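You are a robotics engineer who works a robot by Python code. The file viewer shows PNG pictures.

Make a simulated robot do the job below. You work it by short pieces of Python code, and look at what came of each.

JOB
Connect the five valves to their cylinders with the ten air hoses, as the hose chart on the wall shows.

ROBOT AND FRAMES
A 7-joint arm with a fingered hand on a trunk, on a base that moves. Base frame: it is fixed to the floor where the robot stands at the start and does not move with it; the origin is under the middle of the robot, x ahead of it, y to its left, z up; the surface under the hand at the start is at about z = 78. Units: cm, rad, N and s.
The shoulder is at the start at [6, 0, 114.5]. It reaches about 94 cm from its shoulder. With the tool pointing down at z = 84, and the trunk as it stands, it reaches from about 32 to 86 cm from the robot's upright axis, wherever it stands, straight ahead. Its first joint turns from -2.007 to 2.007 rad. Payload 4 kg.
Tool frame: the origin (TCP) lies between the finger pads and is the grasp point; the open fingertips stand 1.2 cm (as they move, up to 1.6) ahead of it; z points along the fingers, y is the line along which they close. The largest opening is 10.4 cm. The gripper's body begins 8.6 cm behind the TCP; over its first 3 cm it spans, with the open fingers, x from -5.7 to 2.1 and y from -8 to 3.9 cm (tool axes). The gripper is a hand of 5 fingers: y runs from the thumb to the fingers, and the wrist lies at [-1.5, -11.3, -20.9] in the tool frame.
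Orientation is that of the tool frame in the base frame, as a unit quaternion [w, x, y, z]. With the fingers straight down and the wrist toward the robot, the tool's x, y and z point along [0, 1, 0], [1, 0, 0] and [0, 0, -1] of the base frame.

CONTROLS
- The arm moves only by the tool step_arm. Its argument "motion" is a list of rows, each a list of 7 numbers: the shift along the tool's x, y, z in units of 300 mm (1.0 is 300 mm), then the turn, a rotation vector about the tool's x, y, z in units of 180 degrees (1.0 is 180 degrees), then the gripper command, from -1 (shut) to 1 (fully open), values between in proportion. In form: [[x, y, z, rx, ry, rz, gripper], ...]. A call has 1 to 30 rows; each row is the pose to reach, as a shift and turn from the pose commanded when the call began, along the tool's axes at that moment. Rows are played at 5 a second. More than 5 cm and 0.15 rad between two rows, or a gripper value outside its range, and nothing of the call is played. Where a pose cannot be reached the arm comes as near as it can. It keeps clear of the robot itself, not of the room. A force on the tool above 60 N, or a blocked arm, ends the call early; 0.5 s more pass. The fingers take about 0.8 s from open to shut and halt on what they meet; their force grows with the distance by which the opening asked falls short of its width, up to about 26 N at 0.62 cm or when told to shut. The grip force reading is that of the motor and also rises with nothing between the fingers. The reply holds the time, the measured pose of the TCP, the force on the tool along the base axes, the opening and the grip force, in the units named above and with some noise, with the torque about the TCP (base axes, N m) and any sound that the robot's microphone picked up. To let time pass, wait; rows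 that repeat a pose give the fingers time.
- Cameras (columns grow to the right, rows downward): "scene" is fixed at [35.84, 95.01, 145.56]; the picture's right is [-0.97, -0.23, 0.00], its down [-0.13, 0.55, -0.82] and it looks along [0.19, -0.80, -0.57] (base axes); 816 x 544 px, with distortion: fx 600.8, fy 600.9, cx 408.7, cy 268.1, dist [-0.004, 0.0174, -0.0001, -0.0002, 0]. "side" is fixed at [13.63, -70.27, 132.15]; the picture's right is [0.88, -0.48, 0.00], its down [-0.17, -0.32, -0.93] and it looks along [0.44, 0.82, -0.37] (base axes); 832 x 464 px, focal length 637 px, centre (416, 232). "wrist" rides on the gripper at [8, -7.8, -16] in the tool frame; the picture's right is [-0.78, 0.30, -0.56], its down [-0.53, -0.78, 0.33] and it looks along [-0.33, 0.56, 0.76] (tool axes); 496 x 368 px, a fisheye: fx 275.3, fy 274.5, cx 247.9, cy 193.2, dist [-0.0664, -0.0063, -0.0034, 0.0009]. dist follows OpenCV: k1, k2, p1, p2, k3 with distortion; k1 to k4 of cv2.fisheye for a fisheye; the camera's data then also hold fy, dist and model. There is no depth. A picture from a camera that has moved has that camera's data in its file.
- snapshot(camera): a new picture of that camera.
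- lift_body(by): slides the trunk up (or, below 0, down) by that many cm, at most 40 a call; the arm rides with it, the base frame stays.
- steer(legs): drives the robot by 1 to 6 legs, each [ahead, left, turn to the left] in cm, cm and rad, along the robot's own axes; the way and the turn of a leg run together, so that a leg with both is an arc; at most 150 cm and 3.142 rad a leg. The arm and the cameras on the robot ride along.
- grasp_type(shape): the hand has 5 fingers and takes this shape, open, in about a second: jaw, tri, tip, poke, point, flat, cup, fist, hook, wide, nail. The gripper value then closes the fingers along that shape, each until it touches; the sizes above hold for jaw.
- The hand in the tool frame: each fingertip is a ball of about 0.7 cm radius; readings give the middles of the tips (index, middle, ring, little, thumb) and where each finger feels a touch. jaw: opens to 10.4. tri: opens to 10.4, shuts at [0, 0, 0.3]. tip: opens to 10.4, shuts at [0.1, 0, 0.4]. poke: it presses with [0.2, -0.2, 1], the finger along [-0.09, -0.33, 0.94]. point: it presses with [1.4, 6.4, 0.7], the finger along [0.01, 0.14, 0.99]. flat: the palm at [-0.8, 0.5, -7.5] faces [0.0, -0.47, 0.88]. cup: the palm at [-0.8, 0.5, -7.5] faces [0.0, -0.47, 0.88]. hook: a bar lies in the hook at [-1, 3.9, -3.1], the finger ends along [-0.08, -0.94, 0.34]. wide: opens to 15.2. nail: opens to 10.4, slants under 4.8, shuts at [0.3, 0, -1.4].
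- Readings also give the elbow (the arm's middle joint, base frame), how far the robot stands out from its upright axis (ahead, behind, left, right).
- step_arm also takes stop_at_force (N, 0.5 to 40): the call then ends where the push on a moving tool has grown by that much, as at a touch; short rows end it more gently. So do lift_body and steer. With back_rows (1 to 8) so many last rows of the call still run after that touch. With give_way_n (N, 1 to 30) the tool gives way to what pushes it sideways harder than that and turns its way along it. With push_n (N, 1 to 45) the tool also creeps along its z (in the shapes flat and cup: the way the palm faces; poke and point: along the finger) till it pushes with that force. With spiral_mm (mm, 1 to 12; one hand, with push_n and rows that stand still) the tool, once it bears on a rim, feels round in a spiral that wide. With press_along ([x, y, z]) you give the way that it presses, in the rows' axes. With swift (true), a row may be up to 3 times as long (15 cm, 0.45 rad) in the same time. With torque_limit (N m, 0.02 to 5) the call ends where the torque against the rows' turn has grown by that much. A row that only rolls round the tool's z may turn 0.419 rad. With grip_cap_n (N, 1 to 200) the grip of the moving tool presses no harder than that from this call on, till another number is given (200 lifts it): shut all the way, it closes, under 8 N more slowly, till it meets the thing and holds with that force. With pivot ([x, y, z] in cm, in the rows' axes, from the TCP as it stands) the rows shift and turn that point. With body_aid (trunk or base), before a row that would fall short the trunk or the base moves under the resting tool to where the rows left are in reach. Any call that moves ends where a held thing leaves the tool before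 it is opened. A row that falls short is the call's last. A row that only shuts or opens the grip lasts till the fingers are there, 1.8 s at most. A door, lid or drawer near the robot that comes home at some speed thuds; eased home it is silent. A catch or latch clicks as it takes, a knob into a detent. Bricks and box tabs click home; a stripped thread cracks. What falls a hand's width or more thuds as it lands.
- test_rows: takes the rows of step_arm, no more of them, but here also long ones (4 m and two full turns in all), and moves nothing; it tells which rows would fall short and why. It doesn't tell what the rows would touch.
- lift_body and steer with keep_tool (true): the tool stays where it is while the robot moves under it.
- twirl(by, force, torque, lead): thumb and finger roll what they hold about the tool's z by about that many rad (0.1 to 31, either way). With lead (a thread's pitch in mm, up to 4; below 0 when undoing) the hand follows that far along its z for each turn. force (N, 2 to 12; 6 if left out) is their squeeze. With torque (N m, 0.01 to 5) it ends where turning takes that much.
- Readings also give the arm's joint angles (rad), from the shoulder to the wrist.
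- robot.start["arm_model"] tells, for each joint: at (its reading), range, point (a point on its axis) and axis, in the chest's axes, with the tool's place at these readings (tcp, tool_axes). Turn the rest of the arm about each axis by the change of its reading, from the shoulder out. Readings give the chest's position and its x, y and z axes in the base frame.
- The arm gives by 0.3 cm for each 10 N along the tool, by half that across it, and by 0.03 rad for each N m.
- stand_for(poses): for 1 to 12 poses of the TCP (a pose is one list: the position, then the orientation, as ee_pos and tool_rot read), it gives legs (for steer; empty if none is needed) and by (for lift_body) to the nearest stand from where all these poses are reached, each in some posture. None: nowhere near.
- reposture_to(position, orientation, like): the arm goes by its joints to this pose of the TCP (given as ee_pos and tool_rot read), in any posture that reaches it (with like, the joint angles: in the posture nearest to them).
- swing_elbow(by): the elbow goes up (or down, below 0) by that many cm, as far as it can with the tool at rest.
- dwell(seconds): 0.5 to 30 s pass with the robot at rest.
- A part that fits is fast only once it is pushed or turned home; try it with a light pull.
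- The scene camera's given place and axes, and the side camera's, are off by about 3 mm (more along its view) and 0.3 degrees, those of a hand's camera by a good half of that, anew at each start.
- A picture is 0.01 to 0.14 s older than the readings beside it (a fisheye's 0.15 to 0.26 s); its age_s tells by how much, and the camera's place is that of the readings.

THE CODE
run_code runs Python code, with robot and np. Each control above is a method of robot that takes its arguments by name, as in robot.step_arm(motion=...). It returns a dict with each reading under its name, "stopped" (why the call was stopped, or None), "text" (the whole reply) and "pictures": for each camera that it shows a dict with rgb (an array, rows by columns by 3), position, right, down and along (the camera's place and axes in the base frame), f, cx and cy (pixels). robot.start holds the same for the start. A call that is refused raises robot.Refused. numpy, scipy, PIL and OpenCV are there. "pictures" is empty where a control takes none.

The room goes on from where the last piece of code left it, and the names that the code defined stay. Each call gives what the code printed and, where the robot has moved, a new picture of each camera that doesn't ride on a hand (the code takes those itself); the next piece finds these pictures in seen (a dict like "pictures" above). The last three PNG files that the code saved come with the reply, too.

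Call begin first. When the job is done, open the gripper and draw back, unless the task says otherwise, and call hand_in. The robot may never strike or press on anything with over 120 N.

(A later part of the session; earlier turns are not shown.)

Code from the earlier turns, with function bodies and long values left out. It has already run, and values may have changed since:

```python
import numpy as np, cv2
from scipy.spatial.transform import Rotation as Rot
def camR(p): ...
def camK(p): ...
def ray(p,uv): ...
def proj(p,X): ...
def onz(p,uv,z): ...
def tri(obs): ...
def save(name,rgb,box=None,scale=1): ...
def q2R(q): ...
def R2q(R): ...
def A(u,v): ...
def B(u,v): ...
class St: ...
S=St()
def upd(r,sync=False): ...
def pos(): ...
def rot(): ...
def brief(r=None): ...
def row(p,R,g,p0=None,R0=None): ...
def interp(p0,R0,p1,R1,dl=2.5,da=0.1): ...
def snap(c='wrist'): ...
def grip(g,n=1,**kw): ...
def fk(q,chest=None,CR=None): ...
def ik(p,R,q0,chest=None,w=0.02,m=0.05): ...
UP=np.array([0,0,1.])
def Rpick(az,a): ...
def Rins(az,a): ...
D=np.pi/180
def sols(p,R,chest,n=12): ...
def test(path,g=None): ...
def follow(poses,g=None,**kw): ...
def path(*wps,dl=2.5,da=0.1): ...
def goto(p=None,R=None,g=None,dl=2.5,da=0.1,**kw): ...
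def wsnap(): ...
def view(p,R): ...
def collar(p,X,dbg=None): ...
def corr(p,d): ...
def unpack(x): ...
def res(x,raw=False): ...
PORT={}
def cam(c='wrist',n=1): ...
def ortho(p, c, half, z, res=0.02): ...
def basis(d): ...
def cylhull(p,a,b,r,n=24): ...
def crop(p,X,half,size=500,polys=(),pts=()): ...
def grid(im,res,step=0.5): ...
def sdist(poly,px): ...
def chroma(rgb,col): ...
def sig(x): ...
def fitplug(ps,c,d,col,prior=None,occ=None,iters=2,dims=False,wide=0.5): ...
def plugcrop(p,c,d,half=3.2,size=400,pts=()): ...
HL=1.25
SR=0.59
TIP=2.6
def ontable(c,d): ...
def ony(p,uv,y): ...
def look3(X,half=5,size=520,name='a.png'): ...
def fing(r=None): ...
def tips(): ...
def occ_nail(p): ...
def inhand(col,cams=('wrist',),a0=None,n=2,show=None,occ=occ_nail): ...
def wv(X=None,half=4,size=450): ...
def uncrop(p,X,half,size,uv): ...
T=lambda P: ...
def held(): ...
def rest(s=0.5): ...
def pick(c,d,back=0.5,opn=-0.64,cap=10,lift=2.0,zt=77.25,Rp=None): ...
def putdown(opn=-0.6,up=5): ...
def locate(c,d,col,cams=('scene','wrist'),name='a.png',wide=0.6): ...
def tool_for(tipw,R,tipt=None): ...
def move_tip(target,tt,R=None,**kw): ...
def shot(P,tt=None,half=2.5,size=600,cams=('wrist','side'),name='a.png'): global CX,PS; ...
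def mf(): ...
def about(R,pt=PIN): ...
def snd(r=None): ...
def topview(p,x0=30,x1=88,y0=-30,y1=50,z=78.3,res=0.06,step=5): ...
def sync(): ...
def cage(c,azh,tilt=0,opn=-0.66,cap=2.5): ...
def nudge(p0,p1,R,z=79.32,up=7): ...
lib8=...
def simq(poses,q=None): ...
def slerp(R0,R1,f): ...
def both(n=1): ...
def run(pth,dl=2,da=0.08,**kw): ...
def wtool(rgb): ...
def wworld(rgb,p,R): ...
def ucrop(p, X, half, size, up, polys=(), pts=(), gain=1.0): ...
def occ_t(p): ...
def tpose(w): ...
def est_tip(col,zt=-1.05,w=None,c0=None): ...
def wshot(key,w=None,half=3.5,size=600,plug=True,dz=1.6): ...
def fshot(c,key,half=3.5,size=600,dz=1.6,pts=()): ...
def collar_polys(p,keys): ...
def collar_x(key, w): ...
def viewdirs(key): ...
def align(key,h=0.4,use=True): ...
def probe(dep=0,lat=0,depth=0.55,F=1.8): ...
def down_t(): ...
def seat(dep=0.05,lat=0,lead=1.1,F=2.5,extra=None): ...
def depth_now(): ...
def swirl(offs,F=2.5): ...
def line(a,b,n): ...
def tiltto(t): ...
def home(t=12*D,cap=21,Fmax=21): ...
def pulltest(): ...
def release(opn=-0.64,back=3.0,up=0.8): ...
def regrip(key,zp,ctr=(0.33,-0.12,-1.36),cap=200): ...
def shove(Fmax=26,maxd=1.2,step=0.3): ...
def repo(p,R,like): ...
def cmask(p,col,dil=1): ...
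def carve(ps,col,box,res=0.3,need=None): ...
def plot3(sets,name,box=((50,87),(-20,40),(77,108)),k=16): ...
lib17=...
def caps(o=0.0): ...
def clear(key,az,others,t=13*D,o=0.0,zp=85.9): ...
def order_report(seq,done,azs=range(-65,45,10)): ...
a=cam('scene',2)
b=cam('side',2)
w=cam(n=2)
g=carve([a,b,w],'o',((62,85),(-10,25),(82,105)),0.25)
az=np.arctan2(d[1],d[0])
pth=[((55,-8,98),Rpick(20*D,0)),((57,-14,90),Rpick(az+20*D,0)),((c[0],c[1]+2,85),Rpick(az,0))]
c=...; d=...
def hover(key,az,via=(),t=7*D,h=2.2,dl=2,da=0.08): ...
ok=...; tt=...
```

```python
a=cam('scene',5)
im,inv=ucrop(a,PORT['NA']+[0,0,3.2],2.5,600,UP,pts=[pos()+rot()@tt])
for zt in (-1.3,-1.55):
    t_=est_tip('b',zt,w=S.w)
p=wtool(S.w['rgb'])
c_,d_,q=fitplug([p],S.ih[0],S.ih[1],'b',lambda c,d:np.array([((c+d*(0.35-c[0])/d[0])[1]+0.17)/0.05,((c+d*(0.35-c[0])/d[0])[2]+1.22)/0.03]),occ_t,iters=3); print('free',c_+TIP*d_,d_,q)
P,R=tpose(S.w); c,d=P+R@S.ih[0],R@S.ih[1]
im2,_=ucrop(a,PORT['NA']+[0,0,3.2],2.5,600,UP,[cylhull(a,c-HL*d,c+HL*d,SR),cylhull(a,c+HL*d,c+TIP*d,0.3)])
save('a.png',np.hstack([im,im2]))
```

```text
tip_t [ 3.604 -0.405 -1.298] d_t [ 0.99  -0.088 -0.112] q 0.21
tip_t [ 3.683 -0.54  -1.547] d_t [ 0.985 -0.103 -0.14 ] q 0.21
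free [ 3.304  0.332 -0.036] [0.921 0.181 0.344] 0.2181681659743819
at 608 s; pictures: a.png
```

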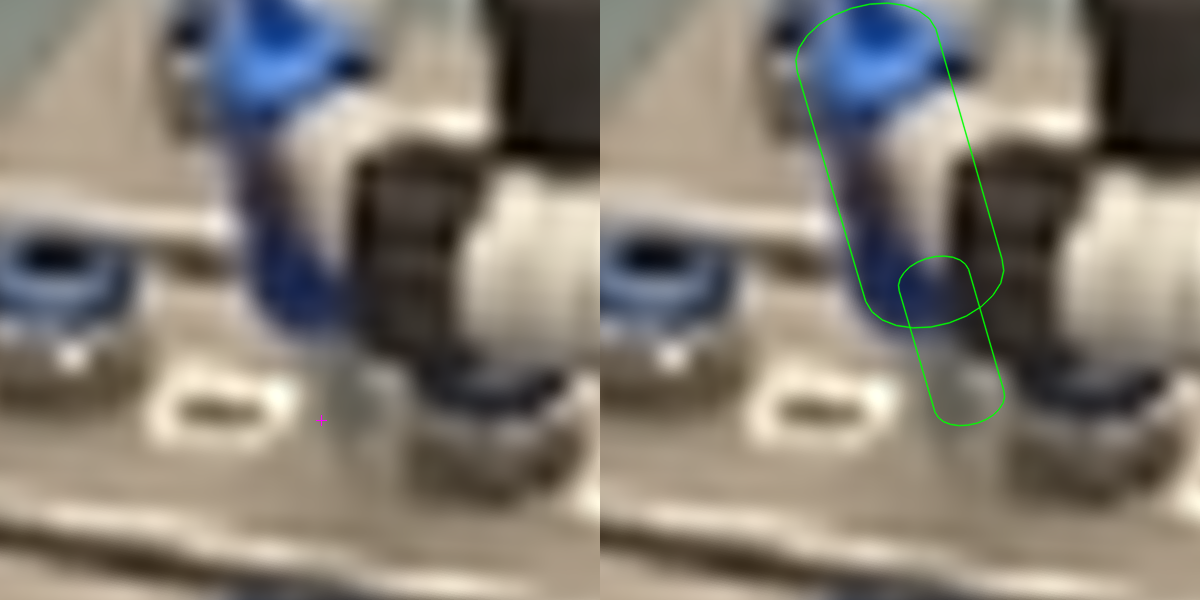

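```python
lib18=r'''
GRV=np.array([0.33,-0.15,-1.25])
def zmeas():
    w=cam(); return tpose(w)[0][2]
def pdepth(w=None):
    w=w or cam(); p,R=tpose(w); return PORT[S.key][2]-(p+R@S.tt)[2]
def swirl(offs,F=2.5,quiet=False):
    p0=S.p.copy(); R0=S.R.copy(); z0=pos()[2]
    pts=[p0+a*S.vd[0]+b*S.vd[1] for a,b in offs]
    r=robot.step_arm(motion=[row(p,R0,S.g) for p in pts],push_n=F,press_along=down_t()); S.r=r; rest()
    S.p=pts[-1].copy(); S.p[2]=pos()[2]-max(mf()[2],0)*0.05
    o=S.p-S.top; dp=pdepth()
    print('swirl to dep %.2f lat %.2f: depth %.2f F %s %s'%(o@S.vd[0],o@S.vd[1],dp,mf(),r['stopped'] or ''))
    return dp
def rel(pts):
    o=S.p-S.top; a0,b0=o@S.vd[0],o@S.vd[1]; return [(a-a0,b-b0) for a,b in pts]
def axis_off():
    # where the hand must be (from S.top) for the pinch to stand over the port's axis
    v=PORT[S.key]-(S.topP+S.topRm@GRV)+S.cx*S.vd[1]; return v@S.vd[0],v@S.vd[1]
def align(key,h=0.35,use=True):
    S.key=key; p,R=tpose(S.w); v=PORT[key]+[0,0,h]-(p+R@S.tt); S.vd=viewdirs(key)
    cx=collar_x(key,S.w) if use else None; S.cx=cx or 0
    v=v+S.cx*S.vd[1]; print('align by',v)
    goto(S.p+[v[0],v[1],v[2]/2],dl=0.6); goto(S.p+[0,0,v[2]/2],dl=0.5); rest()
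    S.top=S.p.copy(); S.topR=S.R.copy(); S.topm=pos(); S.h=h; S.lean=(R@S.ih[1]); S.topP=p+v; S.topRm=R
def seat2(r=0.3,c=(0.05,0),F=2.2):
    if pdepth()<-0.2: goto(S.p+[0,0,-S.h+0.05],dl=0.2)
    n=25; sp=[(c[0]+r*(i/n)**0.7*np.cos(i*4.4*np.pi/n)*1.25,c[1]+r*(i/n)**0.7*np.sin(i*4.4*np.pi/n)) for i in range(n+1)]
    d1=swirl(rel([c]*3+sp),F)
    a,b=axis_off(); o=S.p-S.top; a0,b0=o@S.vd[0],o@S.vd[1]
    pts=[(a0+(a-a0)*i/8,b0+(b-b0)*i/8) for i in range(1,9)]+[(a+0.15*np.cos(i*np.pi/4),b+0.15*np.sin(i*np.pi/4)) for i in range(1,9)]+[(a,b)]*3
    return swirl(rel(pts),3.2)
'''
open('lib18.py','w').write(lib18); exec(lib18)
tt=est_tip('b',-1.35,w=S.w)
align('NA'); i1=wshot('NA',size=450); print(S.lean,axis_off())
dz=seat2(); i2=wshot('NA',size=450)
save('a.png',np.hstack([i1,i2,fshot('scene','NA',size=450)]))
```

```text
tip_t [ 3.62  -0.432 -1.348] d_t [ 0.989 -0.091 -0.118] q 0.21
collar width 0.97 centre -0.14
align by [ 0.343  0.243 -1.76 ]
[-0.141 -0.21  -0.968] (np.float64(-0.5671037443489444), np.float64(0.040725614943100764))
swirl to dep 0.17 lat 0.29: depth 0.09 F [-0.14, 0.92, 0.55] 
swirl to dep -0.57 lat 0.04: depth 1.28 F [0.69, -0.13, 2.82]
at 623 s; pictures: scene, side, a.png
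```

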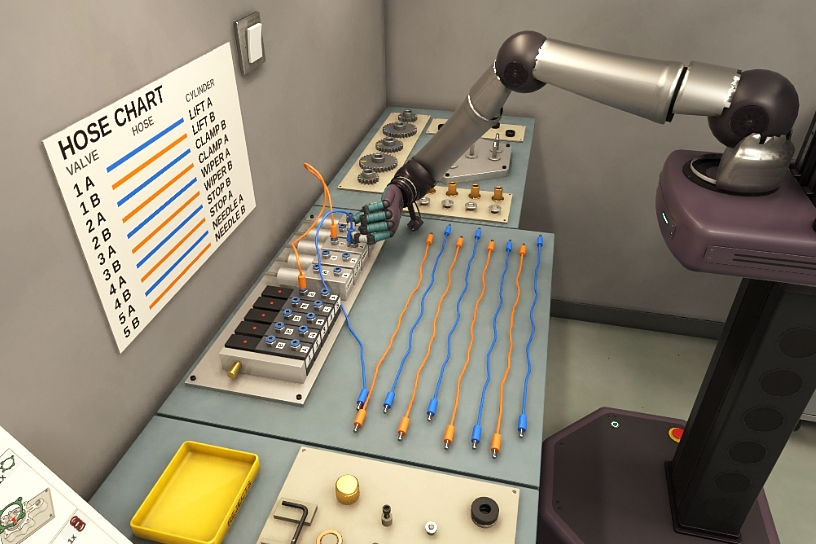

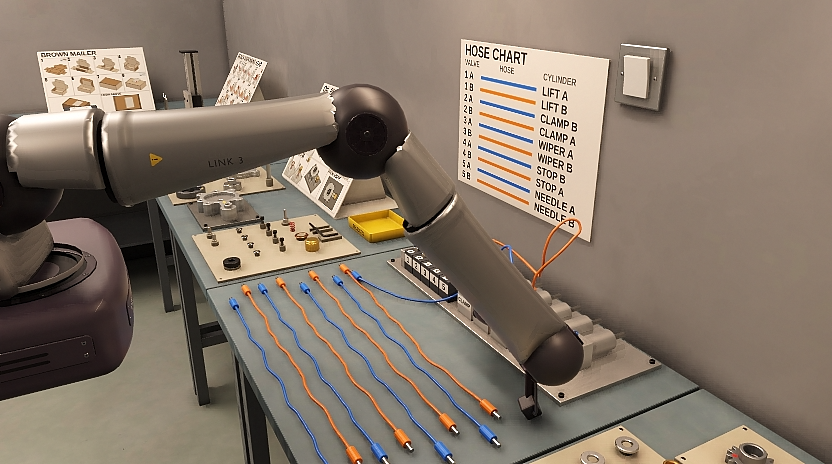

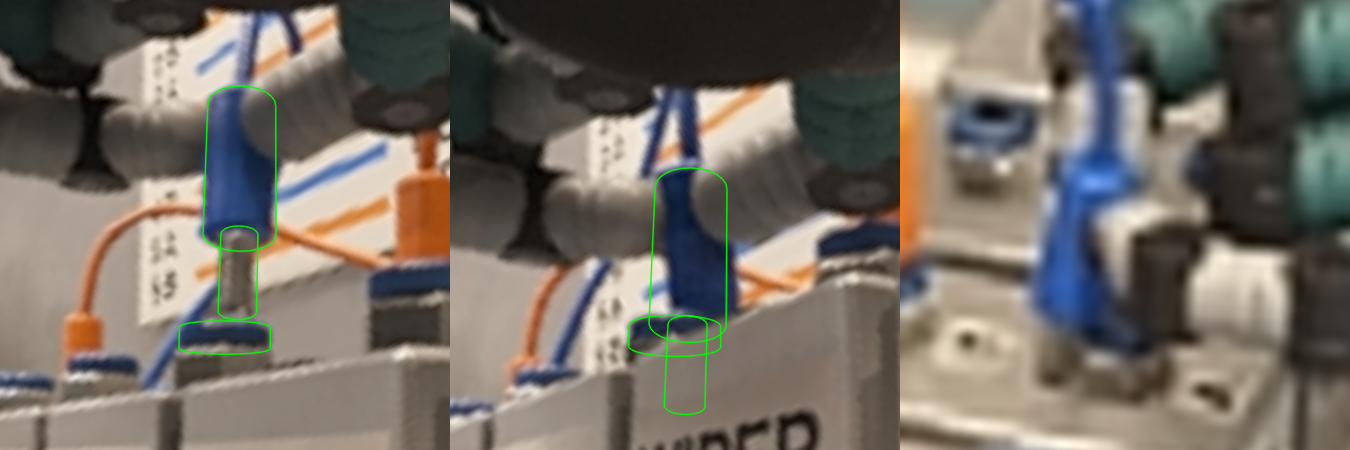

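```python
goto(S.p+[0,0,1.8],dl=0.4); goto(S.p+[0,0,1.0]); sync(); print(brief(),fing())
tt=est_tip('b',-1.25)
P,R=tpose(S.w); c,d=P+R@S.ih[0],R@S.ih[1]; a=cam('scene',4)
im2,_=ucrop(a,PORT['NA']+[0,0,2.4],2.8,500,UP,[cylhull(a,c-HL*d,c+HL*d,SR),cylhull(a,c+HL*d,c+TIP*d,0.3)])
save('a.png',np.hstack([wshot('NA',S.w,size=500,half=2.8,dz=2.2),im2]))
```

```text
t625.1 p[70.06, 1.69, 88.93] F[0.3, 0.6, -0.3] M[0.02, 0.0, 0.02] w0.50 gf9.6  tips [0.36, 0.82, -1.41] [0.31, -1.2, -1.43] touch [[0.35, 0.45, -1.21], None, None, None, [0.33, -0.68, -1.23]]
tip_t [ 3.767 -0.779 -1.246] d_t [ 0.983 -0.023  0.184] q 0.32
at 625 s; pictures: scene, side, a.png
```

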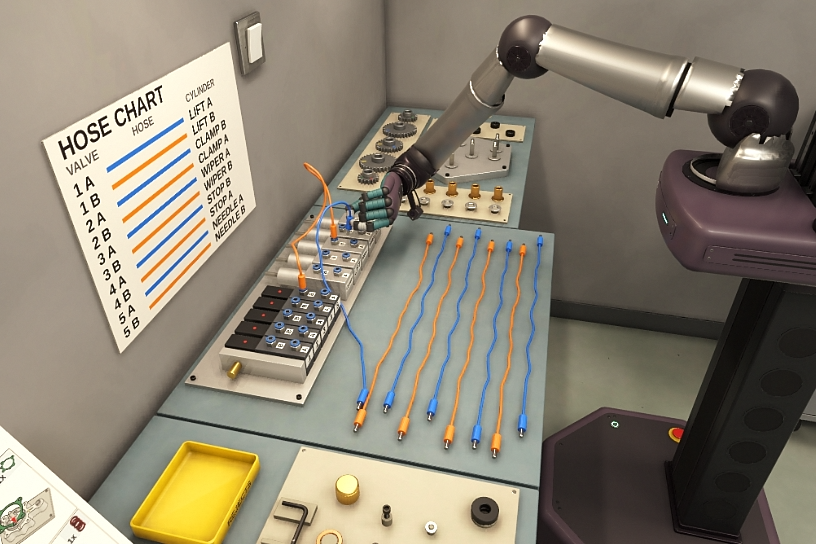

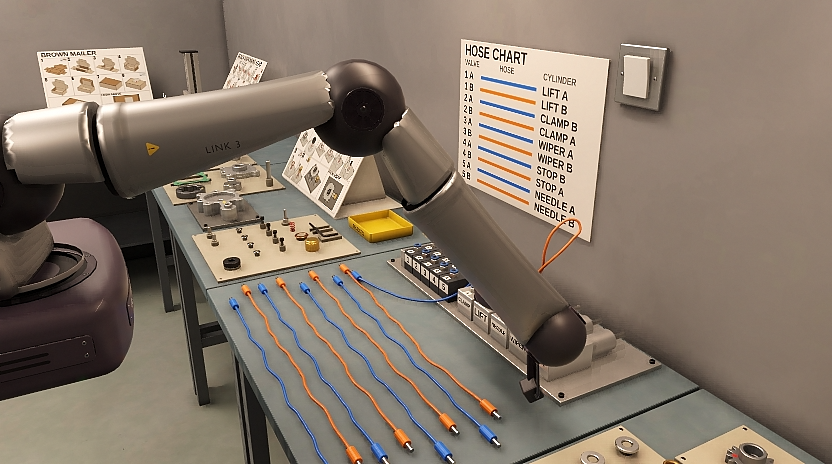

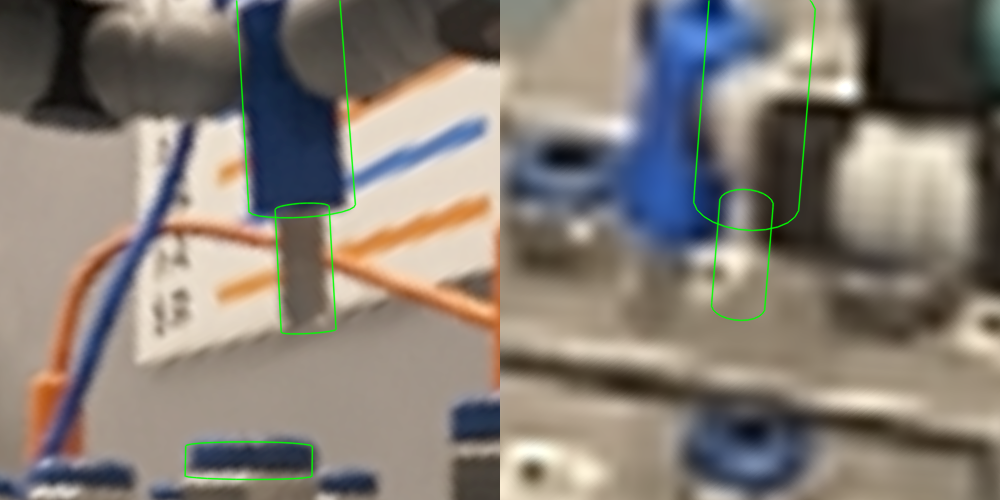

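```python
P,R=tpose(S.w); ww=wworld(S.w['rgb'],P,R)
_,f1=ucrop(ww,PORT['NA']+[0,0,2.2],2.8,500,UP); _,f2=ucrop(a,PORT['NA']+[0,0,2.4],2.8,500,UP)
tip,e=tri([(ww,f1((304,326))),(a,f2((150,318)))]); print(tip,e,R.T@(tip-P))
top,e=tri([(ww,f1((285,0))),(a,f2((205,35)))]); print(top,e,R.T@(top-P),np.linalg.norm(top-tip))
d=(tip-top)/np.linalg.norm(tip-top); print(d,R.T@d)
tt=est_tip('b',float((R.T@(tip-P))[2]),w=S.w)
c,d=P+R@S.ih[0],R@S.ih[1]; print(d)
im2,_=ucrop(a,PORT['NA']+[0,0,2.8],2.8,500,UP,[cylhull(a,c-HL*d,c+HL*d,SR),cylhull(a,c+HL*d,c+TIP*d,0.3)])
save('a.png',np.hstack([wshot('NA',S.w,size=500,half=2.8,dz=2.8),im2]))
```

```text
[69.702  1.179 85.602] [0.06, 0.06] [ 3.34  -0.215 -0.132]
[69.199  0.788 89.276] [0.09, 0.09] [-0.233 -0.246 -1.204] 3.729653283791193
[ 0.135  0.105 -0.985] [0.958 0.008 0.287]
tip_t [ 3.373 -0.245 -0.133] d_t [0.957 0.008 0.291] q 0.28
[ 0.138  0.106 -0.985]
at 625 s; pictures: a.png
```

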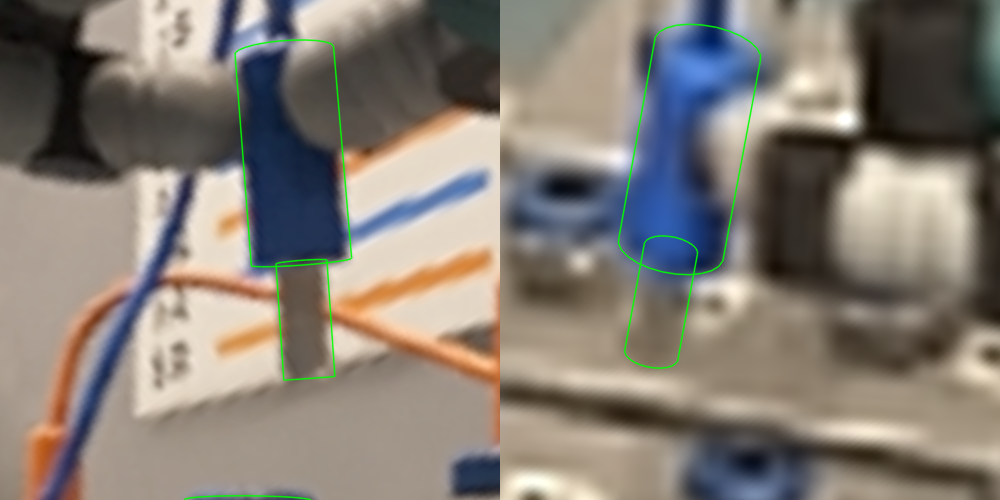

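```python
lib19=r'''
def upright(maxt=25*D,mint=6*D):
    d=rot()@S.ih[1]; ax=np.cross(d,-UP); R=Rot.from_rotvec(ax).as_matrix()@S.R
    t=np.arcsin(-R[2,2]); z=R[:,2]; hx=np.cross(UP,z); hx/=np.linalg.norm(hx)
    low=lambda R:(R@(np.array([8.5,-8.6,-17.1])-S.tt))[2]+83.5-2.0
    while low(R)<78.5: R=Rot.from_rotvec(hx*0.01).as_matrix()@R
    goto(*about(R,S.tt),da=0.05); rest(); print('t %.1f'%np.degrees(np.arcsin(-R[2,2])),'lean',R@S.ih[1],'camera low %.1f'%low(R))
def ishot(key,other=None,size=450,half=2.4,dz=1.3,w=None):
    w=w or cam(n=3); P,R=tpose(w); c,d=P+R@S.ih[0],R@S.ih[1]; ims=[wshot(key,w,half=half,size=size,dz=dz)]
    if other:
        a=cam(other,4); ims.append(ucrop(a,PORT[key]+[0,0,dz],half,size,UP,[cylhull(a,c-HL*d,c+HL*d,SR),cylhull(a,c+HL*d,c+TIP*d,0.3)]+collar_polys(a,[key]))[0])
    return np.hstack(ims)
def recentre(key,h=0.35):
    # closed loop on the readings, without the picture
    for i in range(2):
        w=cam(); p,R=tpose(w); v=PORT[key]+[0,0,h]-(p+R@S.tt)
        if np.abs(v).max()<0.09: break
        goto(S.p+v*0.8,dl=0.3); rest()
    print('off',-v)
'''
open('lib19.py','w').write(lib19); exec(lib19)
upright(); tt=est_tip('b',-0.14); align('NA',use=False); recentre('NA')
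save('a.png',ishot('NA','scene',size=600))
```

```text
t 16.8 lean [ 0.001  0.001 -1.   ] camera low 81.6
tip_t [ 3.363 -0.103 -0.136] d_t [0.967 0.037 0.251] q 0.18
align by [-0.777 -0.464 -1.14 ]
off [-0.043  0.037  0.014]
at 629 s; pictures: scene, side, a.png
```

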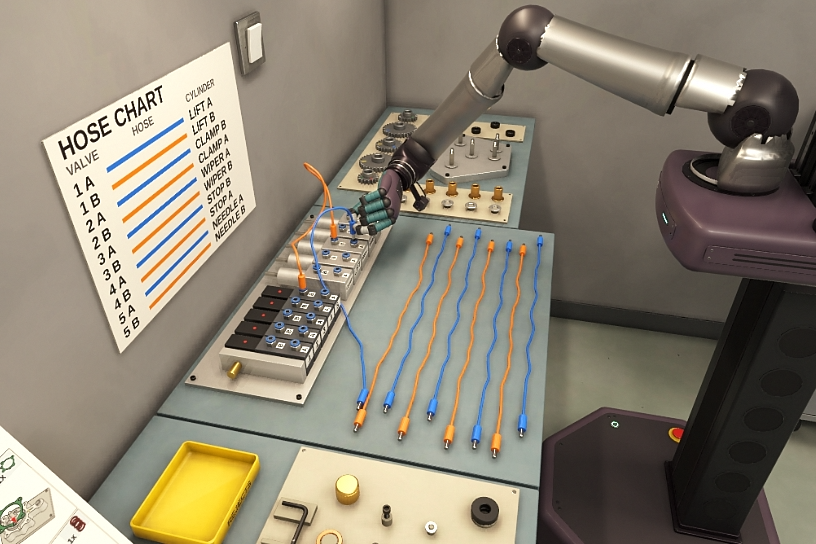

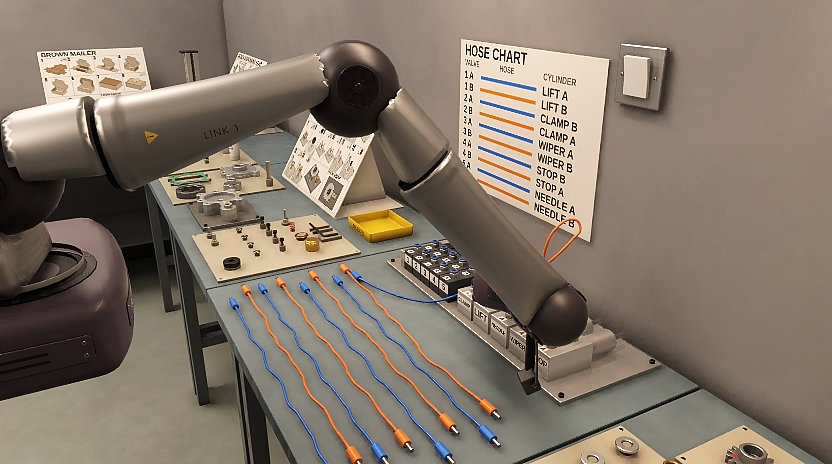

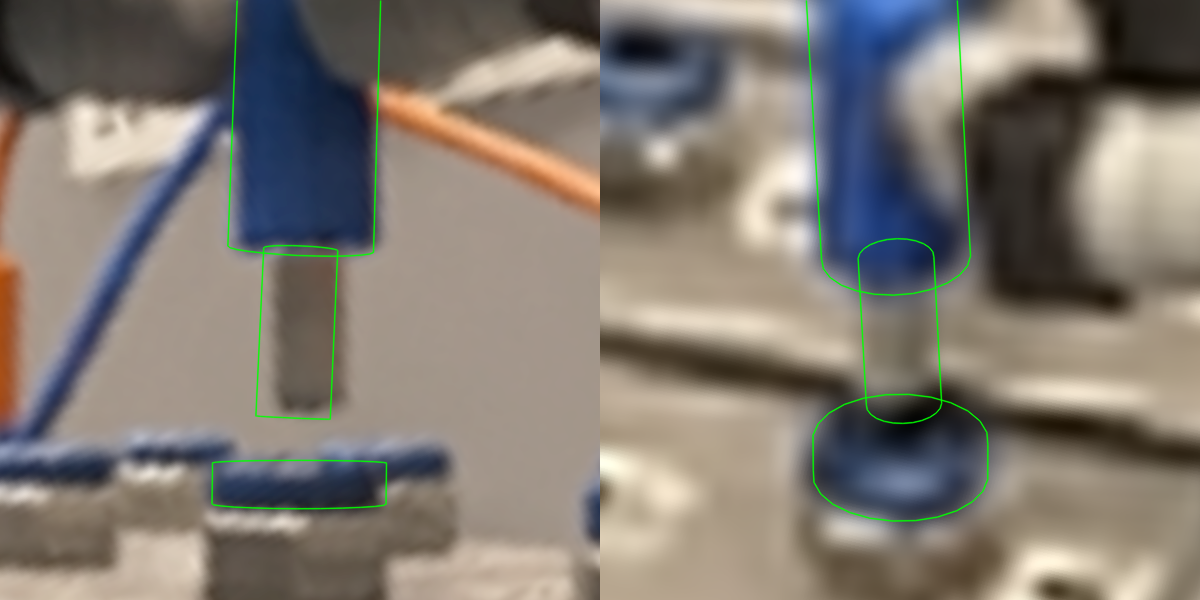

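```python
lib20=r'''
def stem_fix(w):
    # refines the plug's sideways place in the wrist picture on the stem's two edges
    p=wtool(w['rgb']); c,d=S.ih; X=c+(HL+0.7)*d; k=60; n=180
    im,_=ucrop(p,X,n/2/k,n,-d); f=cv2.GaussianBlur(im.astype(np.float32),(0,0),1.5)
    v=X-p['position']; v/=np.linalg.norm(v); rt=np.cross(v,-d); rt/=np.linalg.norm(rt)
    u=proj(p,X+0.5*rt)-proj(p,X-0.5*rt); ks=np.linalg.norm(u)/(p['f']/np.linalg.norm(X-p['position']))*k
    g=np.linalg.norm(cv2.Sobel(f,cv2.CV_32F,1,0,ksize=3),axis=2)[n//2-18:n//2+24]; g=np.median(np.minimum(g,90),0)
    offs=np.arange(-0.3,0.301,0.01); xs=np.arange(n)
    sc=[min(np.interp((n-1)/2+.5+(o-0.28)*ks,xs,g),np.interp((n-1)/2+.5+(o+0.28)*ks,xs,g))+0.3*(np.interp((n-1)/2+.5+(o-0.28)*ks,xs,g)+np.interp((n-1)/2+.5+(o+0.28)*ks,xs,g)) for o in offs]
    o=offs[int(np.argmax(sc))]
    if max(sc)<14: print('stem edges weak'); return 0
    G=c+d*(0.35-c[0])/d[0]; X2=X+o*rt; d2=(X2-G)/np.linalg.norm(X2-G); c2=X2-(HL+0.7)*d2
    S.ih=(c2,d2); S.tt=c2+TIP*d2; print('stem fix %.2f (score %.0f)'%(o,max(sc)),'tip_t',S.tt); return o
def move(p,n=1):
    p0=S.p.copy(); S.r=robot.step_arm(motion=[row(p0+(np.array(p)-p0)*(i+1)/n,S.R,S.g) for i in range(n)]); S.p=np.array(p,float); return snd()
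def moves(ps):
    S.r=robot.step_arm(motion=[row(p,S.R,S.g) for p in ps]); S.p=np.array(ps[-1],float); s=snd(); rest(); return s+snd()
def dip(key,r=0.2,lead=1.0):
    # position-held search: 0.25 cm of overlap with the rim gives about 2 N
    S.vd=viewdirs(key); S.key=key; w=cam(); p,R=tpose(w); h=(p+R@S.tt-PORT[key])[2]; p0=S.p.copy()
    ax=(p+R@S.tt)-(p+R@GRV); ax[2]=0; ax=ax*lead
    z=lambda dp:np.array([0,0,-h-dp])
    moves([p0+z(-0.1),p0+z(0.1),p0+z(0.28)]); f=mf()[2]; print(' touch',mf())
    if f>0.9:
        sp=[p0+z(0.28)+r*min(1,(i/14))**0.7*(1.3*np.cos(i*np.pi/5)*S.vd[0]+np.sin(i*np.pi/5)*S.vd[1]) for i in range(1,23)]
        moves(sp+[p0+z(0.28)]*2); print(' circled',mf())
    moves([p0+z(0.3+0.05*i)+ax*i/4 for i in range(1,5)]); f=mf()[2]; print(' led',ax[:2],mf(),'depth %.2f'%pdepth())
    if f>2.0:
        q=S.p.copy(); moves([q+0.16*(np.cos(i*np.pi/4)*S.vd[0]+np.sin(i*np.pi/4)*S.vd[1]) for i in range(1,10)]+[q]*2); f=mf()[2]; print(' wiggled',mf(),'depth %.2f'%pdepth())
    return f<2.0
'''
open('lib20.py','w').write(lib20); exec(lib20)
w=cam(n=3); stem_fix(w); recentre('NA'); i1=ishot('NA',size=450)
ok=dip('NA'); print(ok)
save('a.png',np.hstack([i1,ishot('NA','scene',size=450)]))
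```

```text
stem fix 0.09 (score 144) tip_t [ 3.354 -0.206 -0.088]
off [ 0.056 -0.019  0.01 ]
 touch [-0.54, -0.49, 4.93]
 circled [0.14, -0.32, 4.0]
 led [0.241 0.063] [-1.22, 0.44, 7.57] depth 0.14
 wiggled [-1.02, 0.83, 5.9] depth 0.17
False
at 641 s; pictures: scene, side, a.png
```

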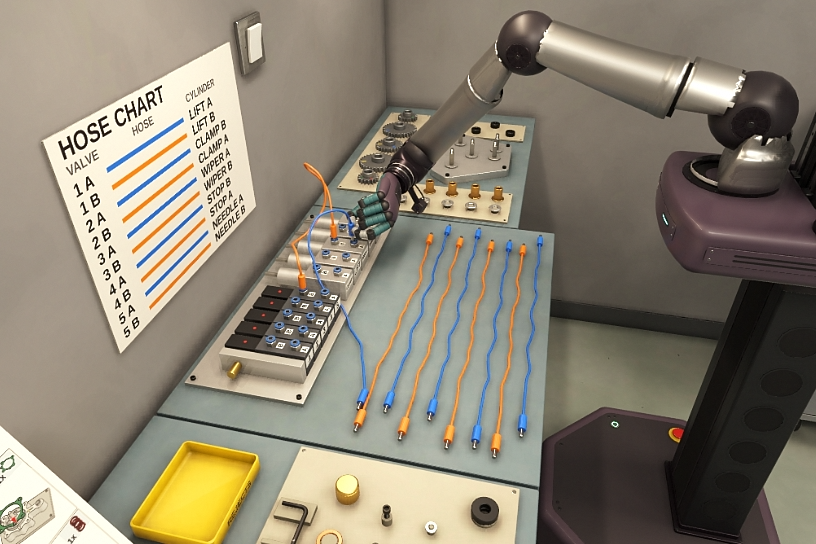

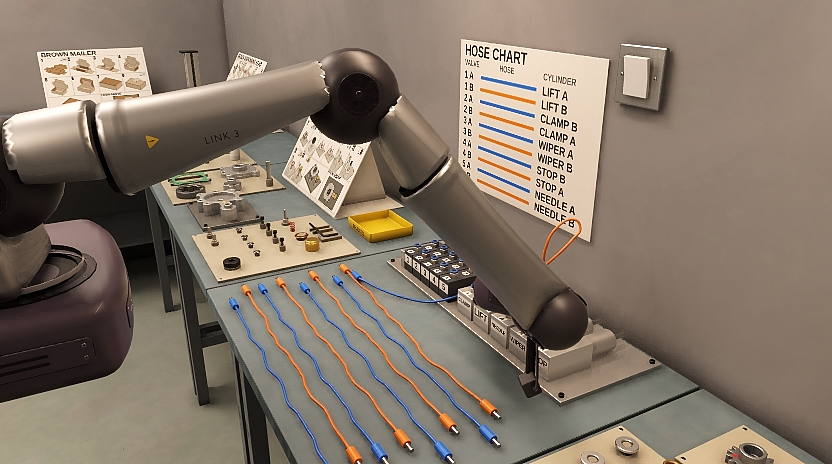

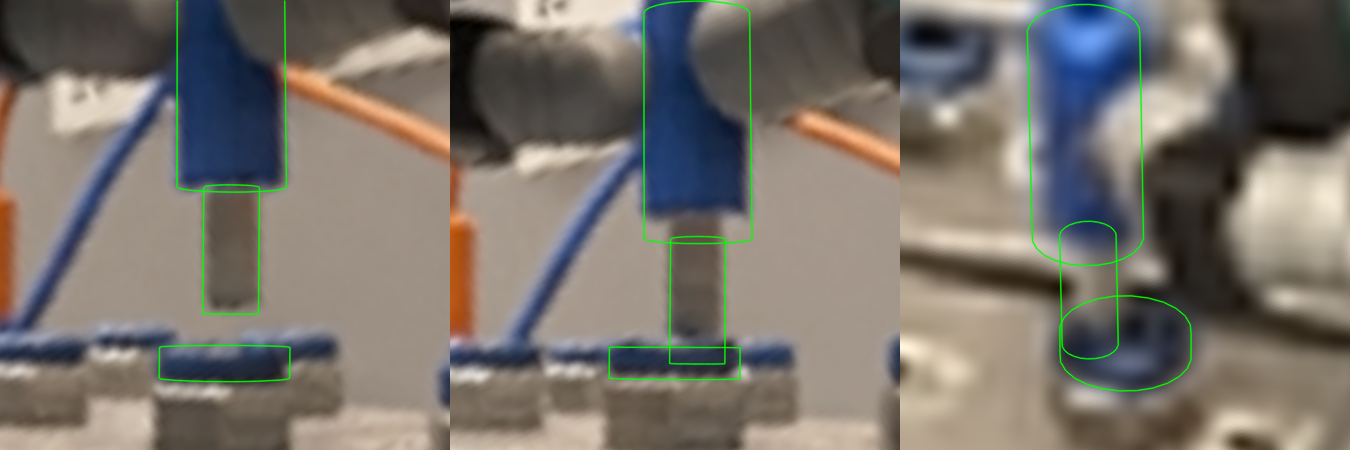

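```python
lib21=r'''
def occ_w(P,R):
    C=[((0.3,-0.6,-1.5),(0.3,-3.05,-1.45),0.8),((0.3,-3.05,-0.8),(0.2,-4.55,-5.4),0.95),((0.2,-4.55,-4.2),(0,-3.2,-9),1.5),
       ((0.35,0.3,-1.35),(0.4,3.3,-1.7),0.8),((0.4,2.3,-1.2),(0.5,4.4,-4.1),0.85),((0.5,4.0,-3.0),(0.6,2.9,-8),0.95),((-0.9,-0.8,-2.9),(-0.9,3.3,-3.1),0.85),((-2.6,-1,-3.4),(-2.6,3.3,-3.4),0.85)]
    def f(p):
        ct=R.T@(p['position']-P); v=(ct-GRV)/np.linalg.norm(ct-GRV); out=[]
        for a,b,r in C:
            m=(np.array(a)+b)/2
            if (m-GRV)@v>0: out.append((P+R@np.array(a),P+R@np.array(b),r))
        return out
    return f
def est2(col,other,zt=-1.0,x0=0.9):
    w=cam(n=3); P,R=tpose(w); ww=wworld(w['rgb'],P,R); o=cam(other,4); best=None
    def prior(c,d):
        c=R.T@(c-P); d=R.T@d; g=c+d*(0.35-c[0])/d[0]
        return np.array([(g[1]+0.17)/0.05,(g[2]+1.12)/0.06,(d[1]+0.02)/0.05])
    for z in zt if isinstance(zt,(list,tuple)) else [zt]:
        d0=np.array([3.1,-0.05,z+1.12]); d0/=np.linalg.norm(d0); c0=np.array([0.35,-0.17,-1.12])+(x0-0.35)*d0
        c,d,q=fitplug([ww,o,o,o],P+R@c0,R@d0,col,prior,occ_w(P,R),iters=3,wide=0.6)
        if best is None or q<best[2]: best=(c,d,q)
    c,d,q=best; S.ih=(R.T@(c-P),R.T@d); S.tt=S.ih[0]+TIP*S.ih[1]; S.w=w; S.o=o
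    print('est2 tip_t',S.tt,'d_t',S.ih[1],'a %.0f'%np.degrees(np.arcsin(S.ih[1][2])),'q %.2f'%q)
    stem_fix(w); return S.tt
def eshot(size=450,half=3.0):
    w,o=S.w,S.o; P,R=tpose(w) if 'P' not in w else (w['P'],w['R']); w['P'],w['R']=P,R; c,d=P+R@S.ih[0],R@S.ih[1]; ww=wworld(w['rgb'],P,R); out=[]; S.inv=[]
    for p in (ww,o):
        im,inv=ucrop(p,c+0.9*d,half,size,UP,[cylhull(p,c-HL*d,c+HL*d,SR),cylhull(p,c+HL*d,c+TIP*d,0.3)],gain=1.2); out.append(im); S.inv.append((p,inv))
    return np.hstack(out)
def lean(tau=13*D):
    # turn the hand about the tip so that the plug leans by tau away from the hand, and not sideways
    z=rot()[:,2].copy(); z[2]=0; u=z/np.linalg.norm(z); S.u=u; want=-UP*np.cos(tau)-u*np.sin(tau)
    d=rot()@S.ih[1]; Rr=Rot.from_rotvec(np.cross(d,want)).as_matrix(); R=Rr@S.R; hx=np.cross(UP,u)
    low=lambda R:(R@(np.array([8.5,-8.6,-17.1])-S.tt))[2]+82.7-2.0
    while low(R)<78.4: R=Rot.from_rotvec(hx*0.01).as_matrix()@R
    goto(*about(R,S.tt),da=0.06); rest(); print('t %.1f'%np.degrees(np.arcsin(-R[2,2])),'lean',rot()@S.ih[1],'camera low at home %.1f'%low(R))
def pushrows(poses,F):
    z0=pos()[2]; zc=S.p[2]
    S.r=robot.step_arm(motion=[row(p,R,S.g) for p,R in poses],push_n=F,press_along=down_t()); st=S.r['stopped']; rest()
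    S.p,S.R=np.array(poses[-1][0],float),poses[-1][1]; S.p[2]=pos()[2]-max(mf()[2],0)*0.05
    if st: print(st)
def dragin(key,start=-0.3,drag=0.85,F=2.0):
    S.key=key; u=S.u; n=np.cross(UP,u)
    for i in range(3):
        w=cam(); p,R=tpose(w); v=PORT[key]+start*u+[0,0,0.4]-(p+R@S.tt)
        if np.abs(v).max()<0.1: break
        goto(S.p+v*(1 if np.abs(v).max()>0.3 else 0.8),dl=0.6); rest()
    S.pre=ishot(key,size=400); p0=S.p+[0,0,-0.3]; R0=S.R
    goto(p0,dl=0.2)
    pushrows([(p0,R0)]*4+[(p0+u*drag*i/14+n*0.07*np.sin(i*np.pi/2)*(i<13),R0) for i in range(1,15)]+[(p0+u*drag,R0)]*2,F)
    print('dragged: depth %.2f'%pdepth(),mf()); S.mid=ishot(key,size=400)
def standup(key,F=3.0,tmin=11*D):
    # pinch over the port's axis; the hand turns with the plug as far as the camera's room allows
    w=cam(); p,R=tpose(w); c,d=S.ih; G=c+d*(0.35-c[0])/d[0]; S.G=G; v=PORT[key]-(p+R@G); v[2]=0
    t0=np.arcsin(-S.R[2,2]); a=np.arcsin(d[2]); t1=min(t0,max(a,tmin)); hx=np.cross(UP,S.u); g0=S.p+S.R@G; ps=[]
    for i in range(1,11):
        Ri=Rot.from_rotvec(hx*(t1-t0)*i/10).as_matrix()@S.R; ps.append((g0+v*i/10-Ri@G,Ri))
    q,R1=ps[-1]; n=np.cross(UP,S.u)
    ps+=[(q+0.12*(np.cos(i*np.pi/3)*S.u+np.sin(i*np.pi/3)*n),R1) for i in range(1,7)]+[(q,R1)]*3
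    pushrows(ps,F); w=cam(); p,R=tpose(w); L=(S.tt-G)@d; dp=PORT[key][2]-((p+R@G)[2]-L)
    print('stood up by',v[:2],'depth %.2f'%dp,mf()); return dp
'''
open('lib21.py','w').write(lib21); exec(lib21)
goto(S.p+[0,0,1.8],dl=0.4); sync()
est2('b','scene',[-0.2],x0=0.6); save('a.png',eshot(500))
```

```text
est2 tip_t [ 3.301 -0.083 -0.494] d_t [0.989 0.052 0.135] a 8 q 0.19
stem fix 0.16 (score 144) tip_t [ 3.297 -0.266 -0.403]
at 642 s; pictures: scene, side, a.png
```

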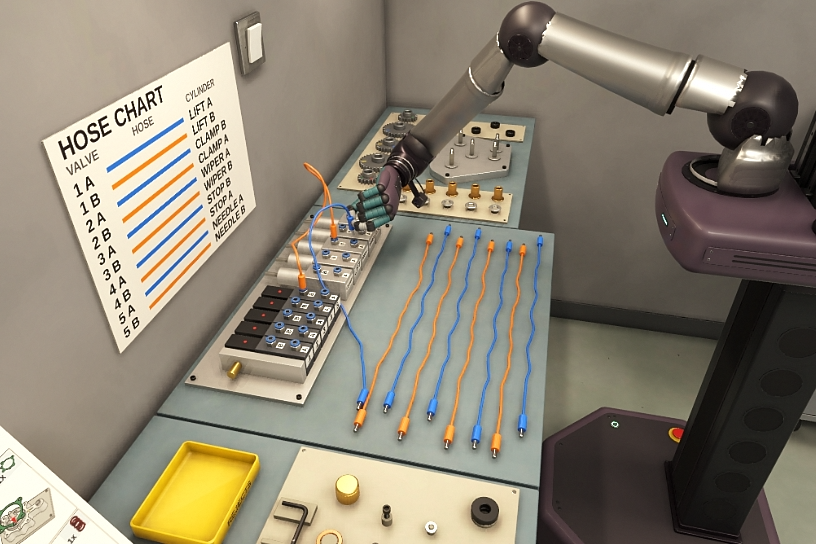

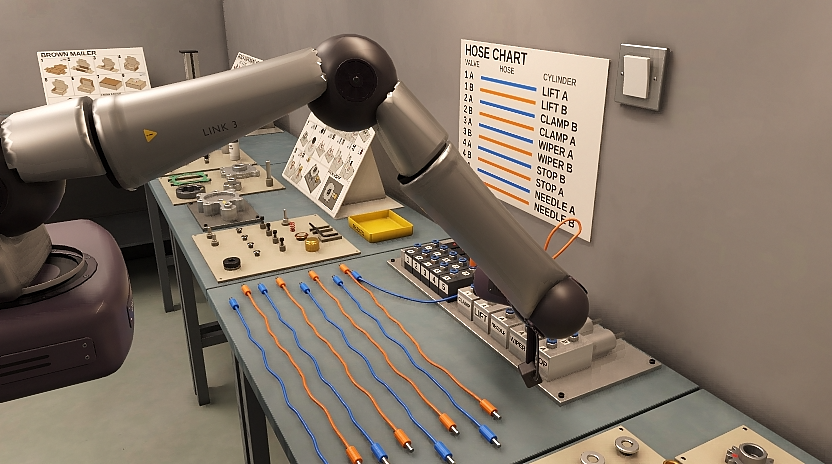

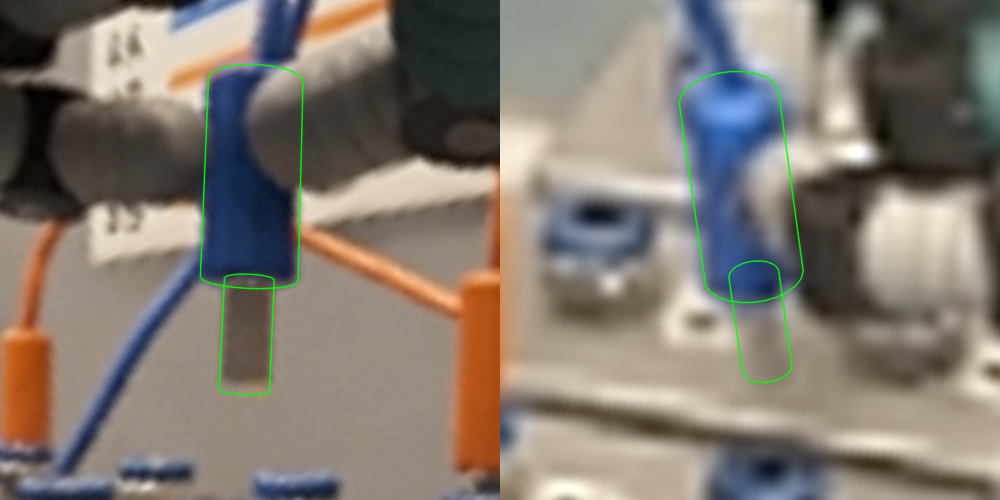

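```python
import inspect
print(brief(),fing(),S.tt,S.ih)
save('a.png',cam('scene',2)['rgb']); save('b.png',cam('side',2)['rgb']); save('c.png',ishot('NA','scene',size=550,half=3.5,dz=2))
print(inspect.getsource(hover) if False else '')
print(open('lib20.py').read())
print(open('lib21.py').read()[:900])
```

```text
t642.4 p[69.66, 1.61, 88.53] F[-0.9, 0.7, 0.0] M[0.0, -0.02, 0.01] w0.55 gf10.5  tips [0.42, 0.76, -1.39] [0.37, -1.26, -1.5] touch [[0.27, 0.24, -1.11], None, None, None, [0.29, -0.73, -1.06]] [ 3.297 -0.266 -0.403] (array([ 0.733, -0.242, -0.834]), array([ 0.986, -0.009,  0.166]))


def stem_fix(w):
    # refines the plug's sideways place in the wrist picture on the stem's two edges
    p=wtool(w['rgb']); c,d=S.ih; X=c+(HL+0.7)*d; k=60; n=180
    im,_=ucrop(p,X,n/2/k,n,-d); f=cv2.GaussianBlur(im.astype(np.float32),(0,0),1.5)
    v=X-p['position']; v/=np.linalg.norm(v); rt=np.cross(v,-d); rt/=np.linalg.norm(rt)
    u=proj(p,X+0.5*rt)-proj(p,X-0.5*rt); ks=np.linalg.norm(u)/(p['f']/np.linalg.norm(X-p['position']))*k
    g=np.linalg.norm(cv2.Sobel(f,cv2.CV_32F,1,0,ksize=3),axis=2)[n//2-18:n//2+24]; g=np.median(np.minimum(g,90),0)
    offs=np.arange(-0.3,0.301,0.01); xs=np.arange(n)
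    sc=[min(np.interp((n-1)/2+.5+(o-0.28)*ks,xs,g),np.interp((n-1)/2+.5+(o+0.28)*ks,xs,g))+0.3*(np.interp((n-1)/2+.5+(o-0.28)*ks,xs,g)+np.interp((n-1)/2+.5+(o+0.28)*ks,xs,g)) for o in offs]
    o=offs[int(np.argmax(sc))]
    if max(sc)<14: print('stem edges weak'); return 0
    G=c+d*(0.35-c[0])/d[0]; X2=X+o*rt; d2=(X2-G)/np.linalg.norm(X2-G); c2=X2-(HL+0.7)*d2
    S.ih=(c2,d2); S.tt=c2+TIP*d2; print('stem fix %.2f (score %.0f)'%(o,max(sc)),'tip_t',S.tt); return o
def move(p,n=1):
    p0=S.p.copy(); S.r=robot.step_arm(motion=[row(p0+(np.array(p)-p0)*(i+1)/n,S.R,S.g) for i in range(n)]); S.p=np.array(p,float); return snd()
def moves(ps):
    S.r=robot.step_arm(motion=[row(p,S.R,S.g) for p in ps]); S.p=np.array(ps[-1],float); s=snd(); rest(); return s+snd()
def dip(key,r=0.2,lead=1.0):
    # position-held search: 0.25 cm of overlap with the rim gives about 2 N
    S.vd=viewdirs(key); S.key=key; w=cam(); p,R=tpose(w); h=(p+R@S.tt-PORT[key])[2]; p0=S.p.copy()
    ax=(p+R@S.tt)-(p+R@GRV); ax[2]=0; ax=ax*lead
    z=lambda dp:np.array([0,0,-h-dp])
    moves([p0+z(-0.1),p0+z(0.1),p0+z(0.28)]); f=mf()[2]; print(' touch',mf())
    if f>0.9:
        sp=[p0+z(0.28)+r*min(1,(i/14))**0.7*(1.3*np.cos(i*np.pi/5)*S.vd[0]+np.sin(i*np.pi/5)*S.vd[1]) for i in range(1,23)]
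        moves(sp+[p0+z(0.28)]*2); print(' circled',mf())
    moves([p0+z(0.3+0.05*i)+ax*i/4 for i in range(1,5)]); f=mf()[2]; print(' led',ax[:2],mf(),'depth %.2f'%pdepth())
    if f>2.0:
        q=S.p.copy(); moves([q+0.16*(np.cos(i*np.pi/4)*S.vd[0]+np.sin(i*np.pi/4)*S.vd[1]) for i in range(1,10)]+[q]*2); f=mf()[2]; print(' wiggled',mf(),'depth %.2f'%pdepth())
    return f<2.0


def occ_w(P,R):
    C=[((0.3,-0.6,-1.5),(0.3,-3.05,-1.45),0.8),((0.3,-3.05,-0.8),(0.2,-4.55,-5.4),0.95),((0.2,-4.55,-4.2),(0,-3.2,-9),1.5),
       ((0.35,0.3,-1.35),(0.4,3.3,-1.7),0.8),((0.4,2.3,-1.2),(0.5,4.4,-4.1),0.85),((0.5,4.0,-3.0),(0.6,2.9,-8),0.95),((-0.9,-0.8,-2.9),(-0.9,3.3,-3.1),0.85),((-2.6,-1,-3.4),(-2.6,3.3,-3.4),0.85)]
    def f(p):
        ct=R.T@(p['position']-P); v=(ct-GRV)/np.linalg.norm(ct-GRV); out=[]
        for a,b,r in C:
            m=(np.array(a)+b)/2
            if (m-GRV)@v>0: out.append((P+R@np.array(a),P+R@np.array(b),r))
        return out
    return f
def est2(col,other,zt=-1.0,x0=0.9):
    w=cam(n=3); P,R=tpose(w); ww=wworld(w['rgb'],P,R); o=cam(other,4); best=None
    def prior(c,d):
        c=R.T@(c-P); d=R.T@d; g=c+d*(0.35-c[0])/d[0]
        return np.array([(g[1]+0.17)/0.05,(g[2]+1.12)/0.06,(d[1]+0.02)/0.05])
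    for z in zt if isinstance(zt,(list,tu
at 642 s; pictures: a.png, b.png, c.png
```

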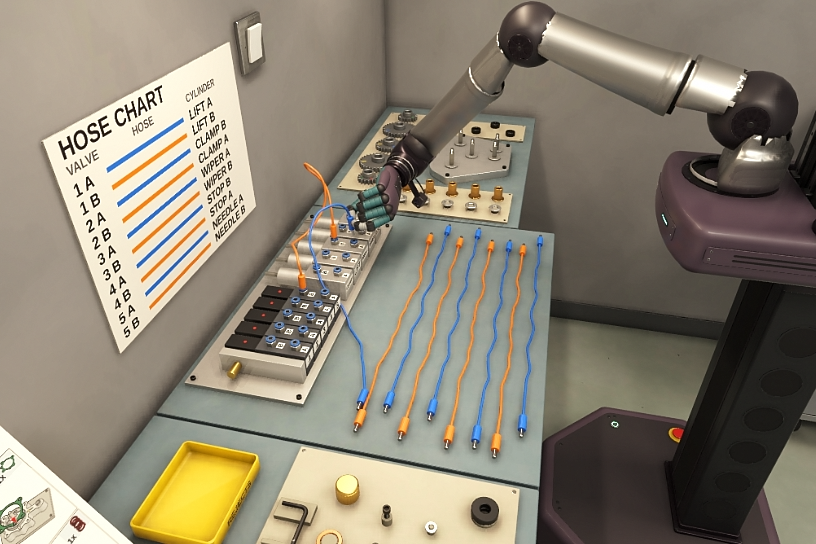

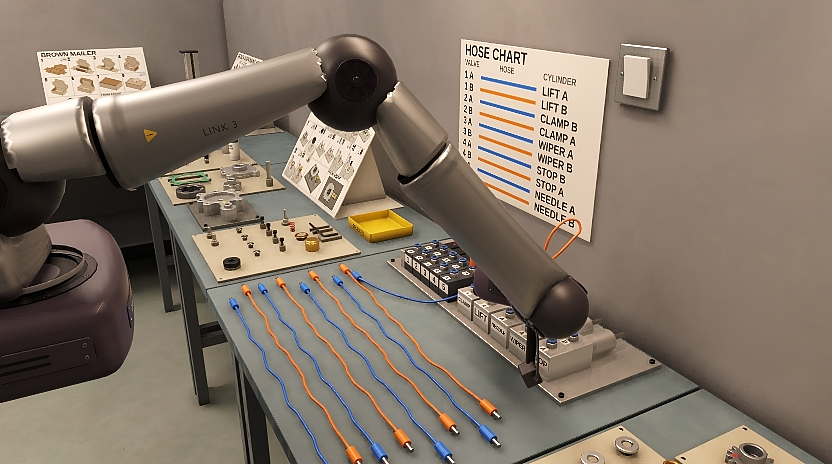

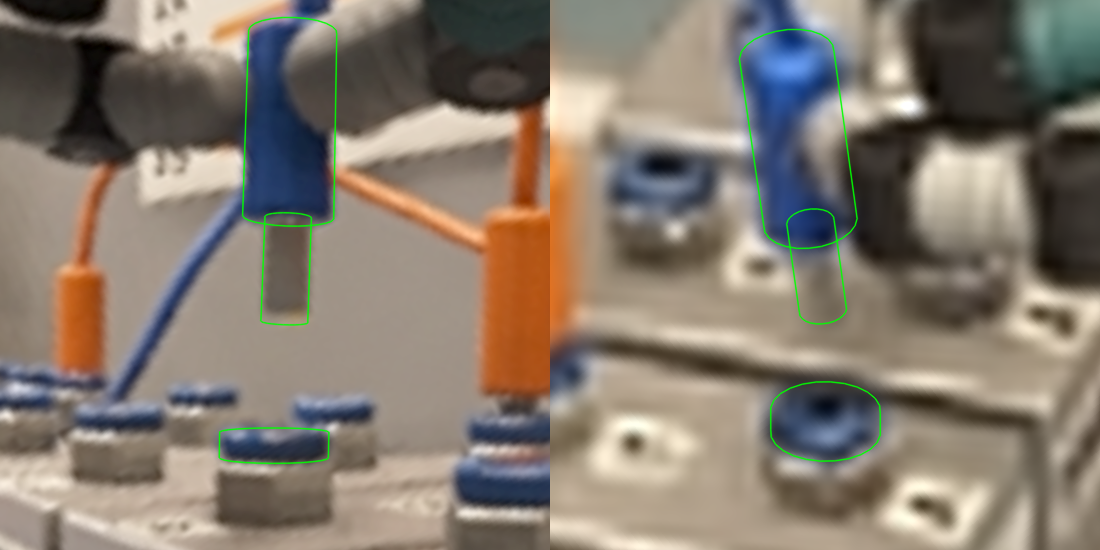

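```python
sync(); lean(13*D); est2('b','scene',[-0.4],0.75); a=eshot(400)
dragin('NA'); save('a.png',np.vstack([a,np.hstack([S.pre,S.mid])])); save('b.png',ishot('NA','scene',size=500)); print(brief(),fing())
```

```text
t 22.5 lean [-0.187 -0.133 -0.973] camera low at home 82.2
est2 tip_t [ 3.271  0.222 -0.479] d_t [0.968 0.179 0.176] a 10 q 0.17
stem fix 0.17 (score 139) tip_t [ 3.285  0.033 -0.375]
dragged: depth 0.39 [-1.17, -0.25, 1.51]
t651.8 p[70.35, 2.07, 86.63] F[-0.7, -0.7, 2.1] M[-0.02, 0.06, -0.02] w0.52 gf10.0  tips [0.42, 0.76, -1.39] [0.32, -1.17, -1.42] touch [[0.32, 0.41, -1.06], None, None, None, [0.13, -0.63, -1.14]]
at 652 s; pictures: scene, side, a.png, b.png
```

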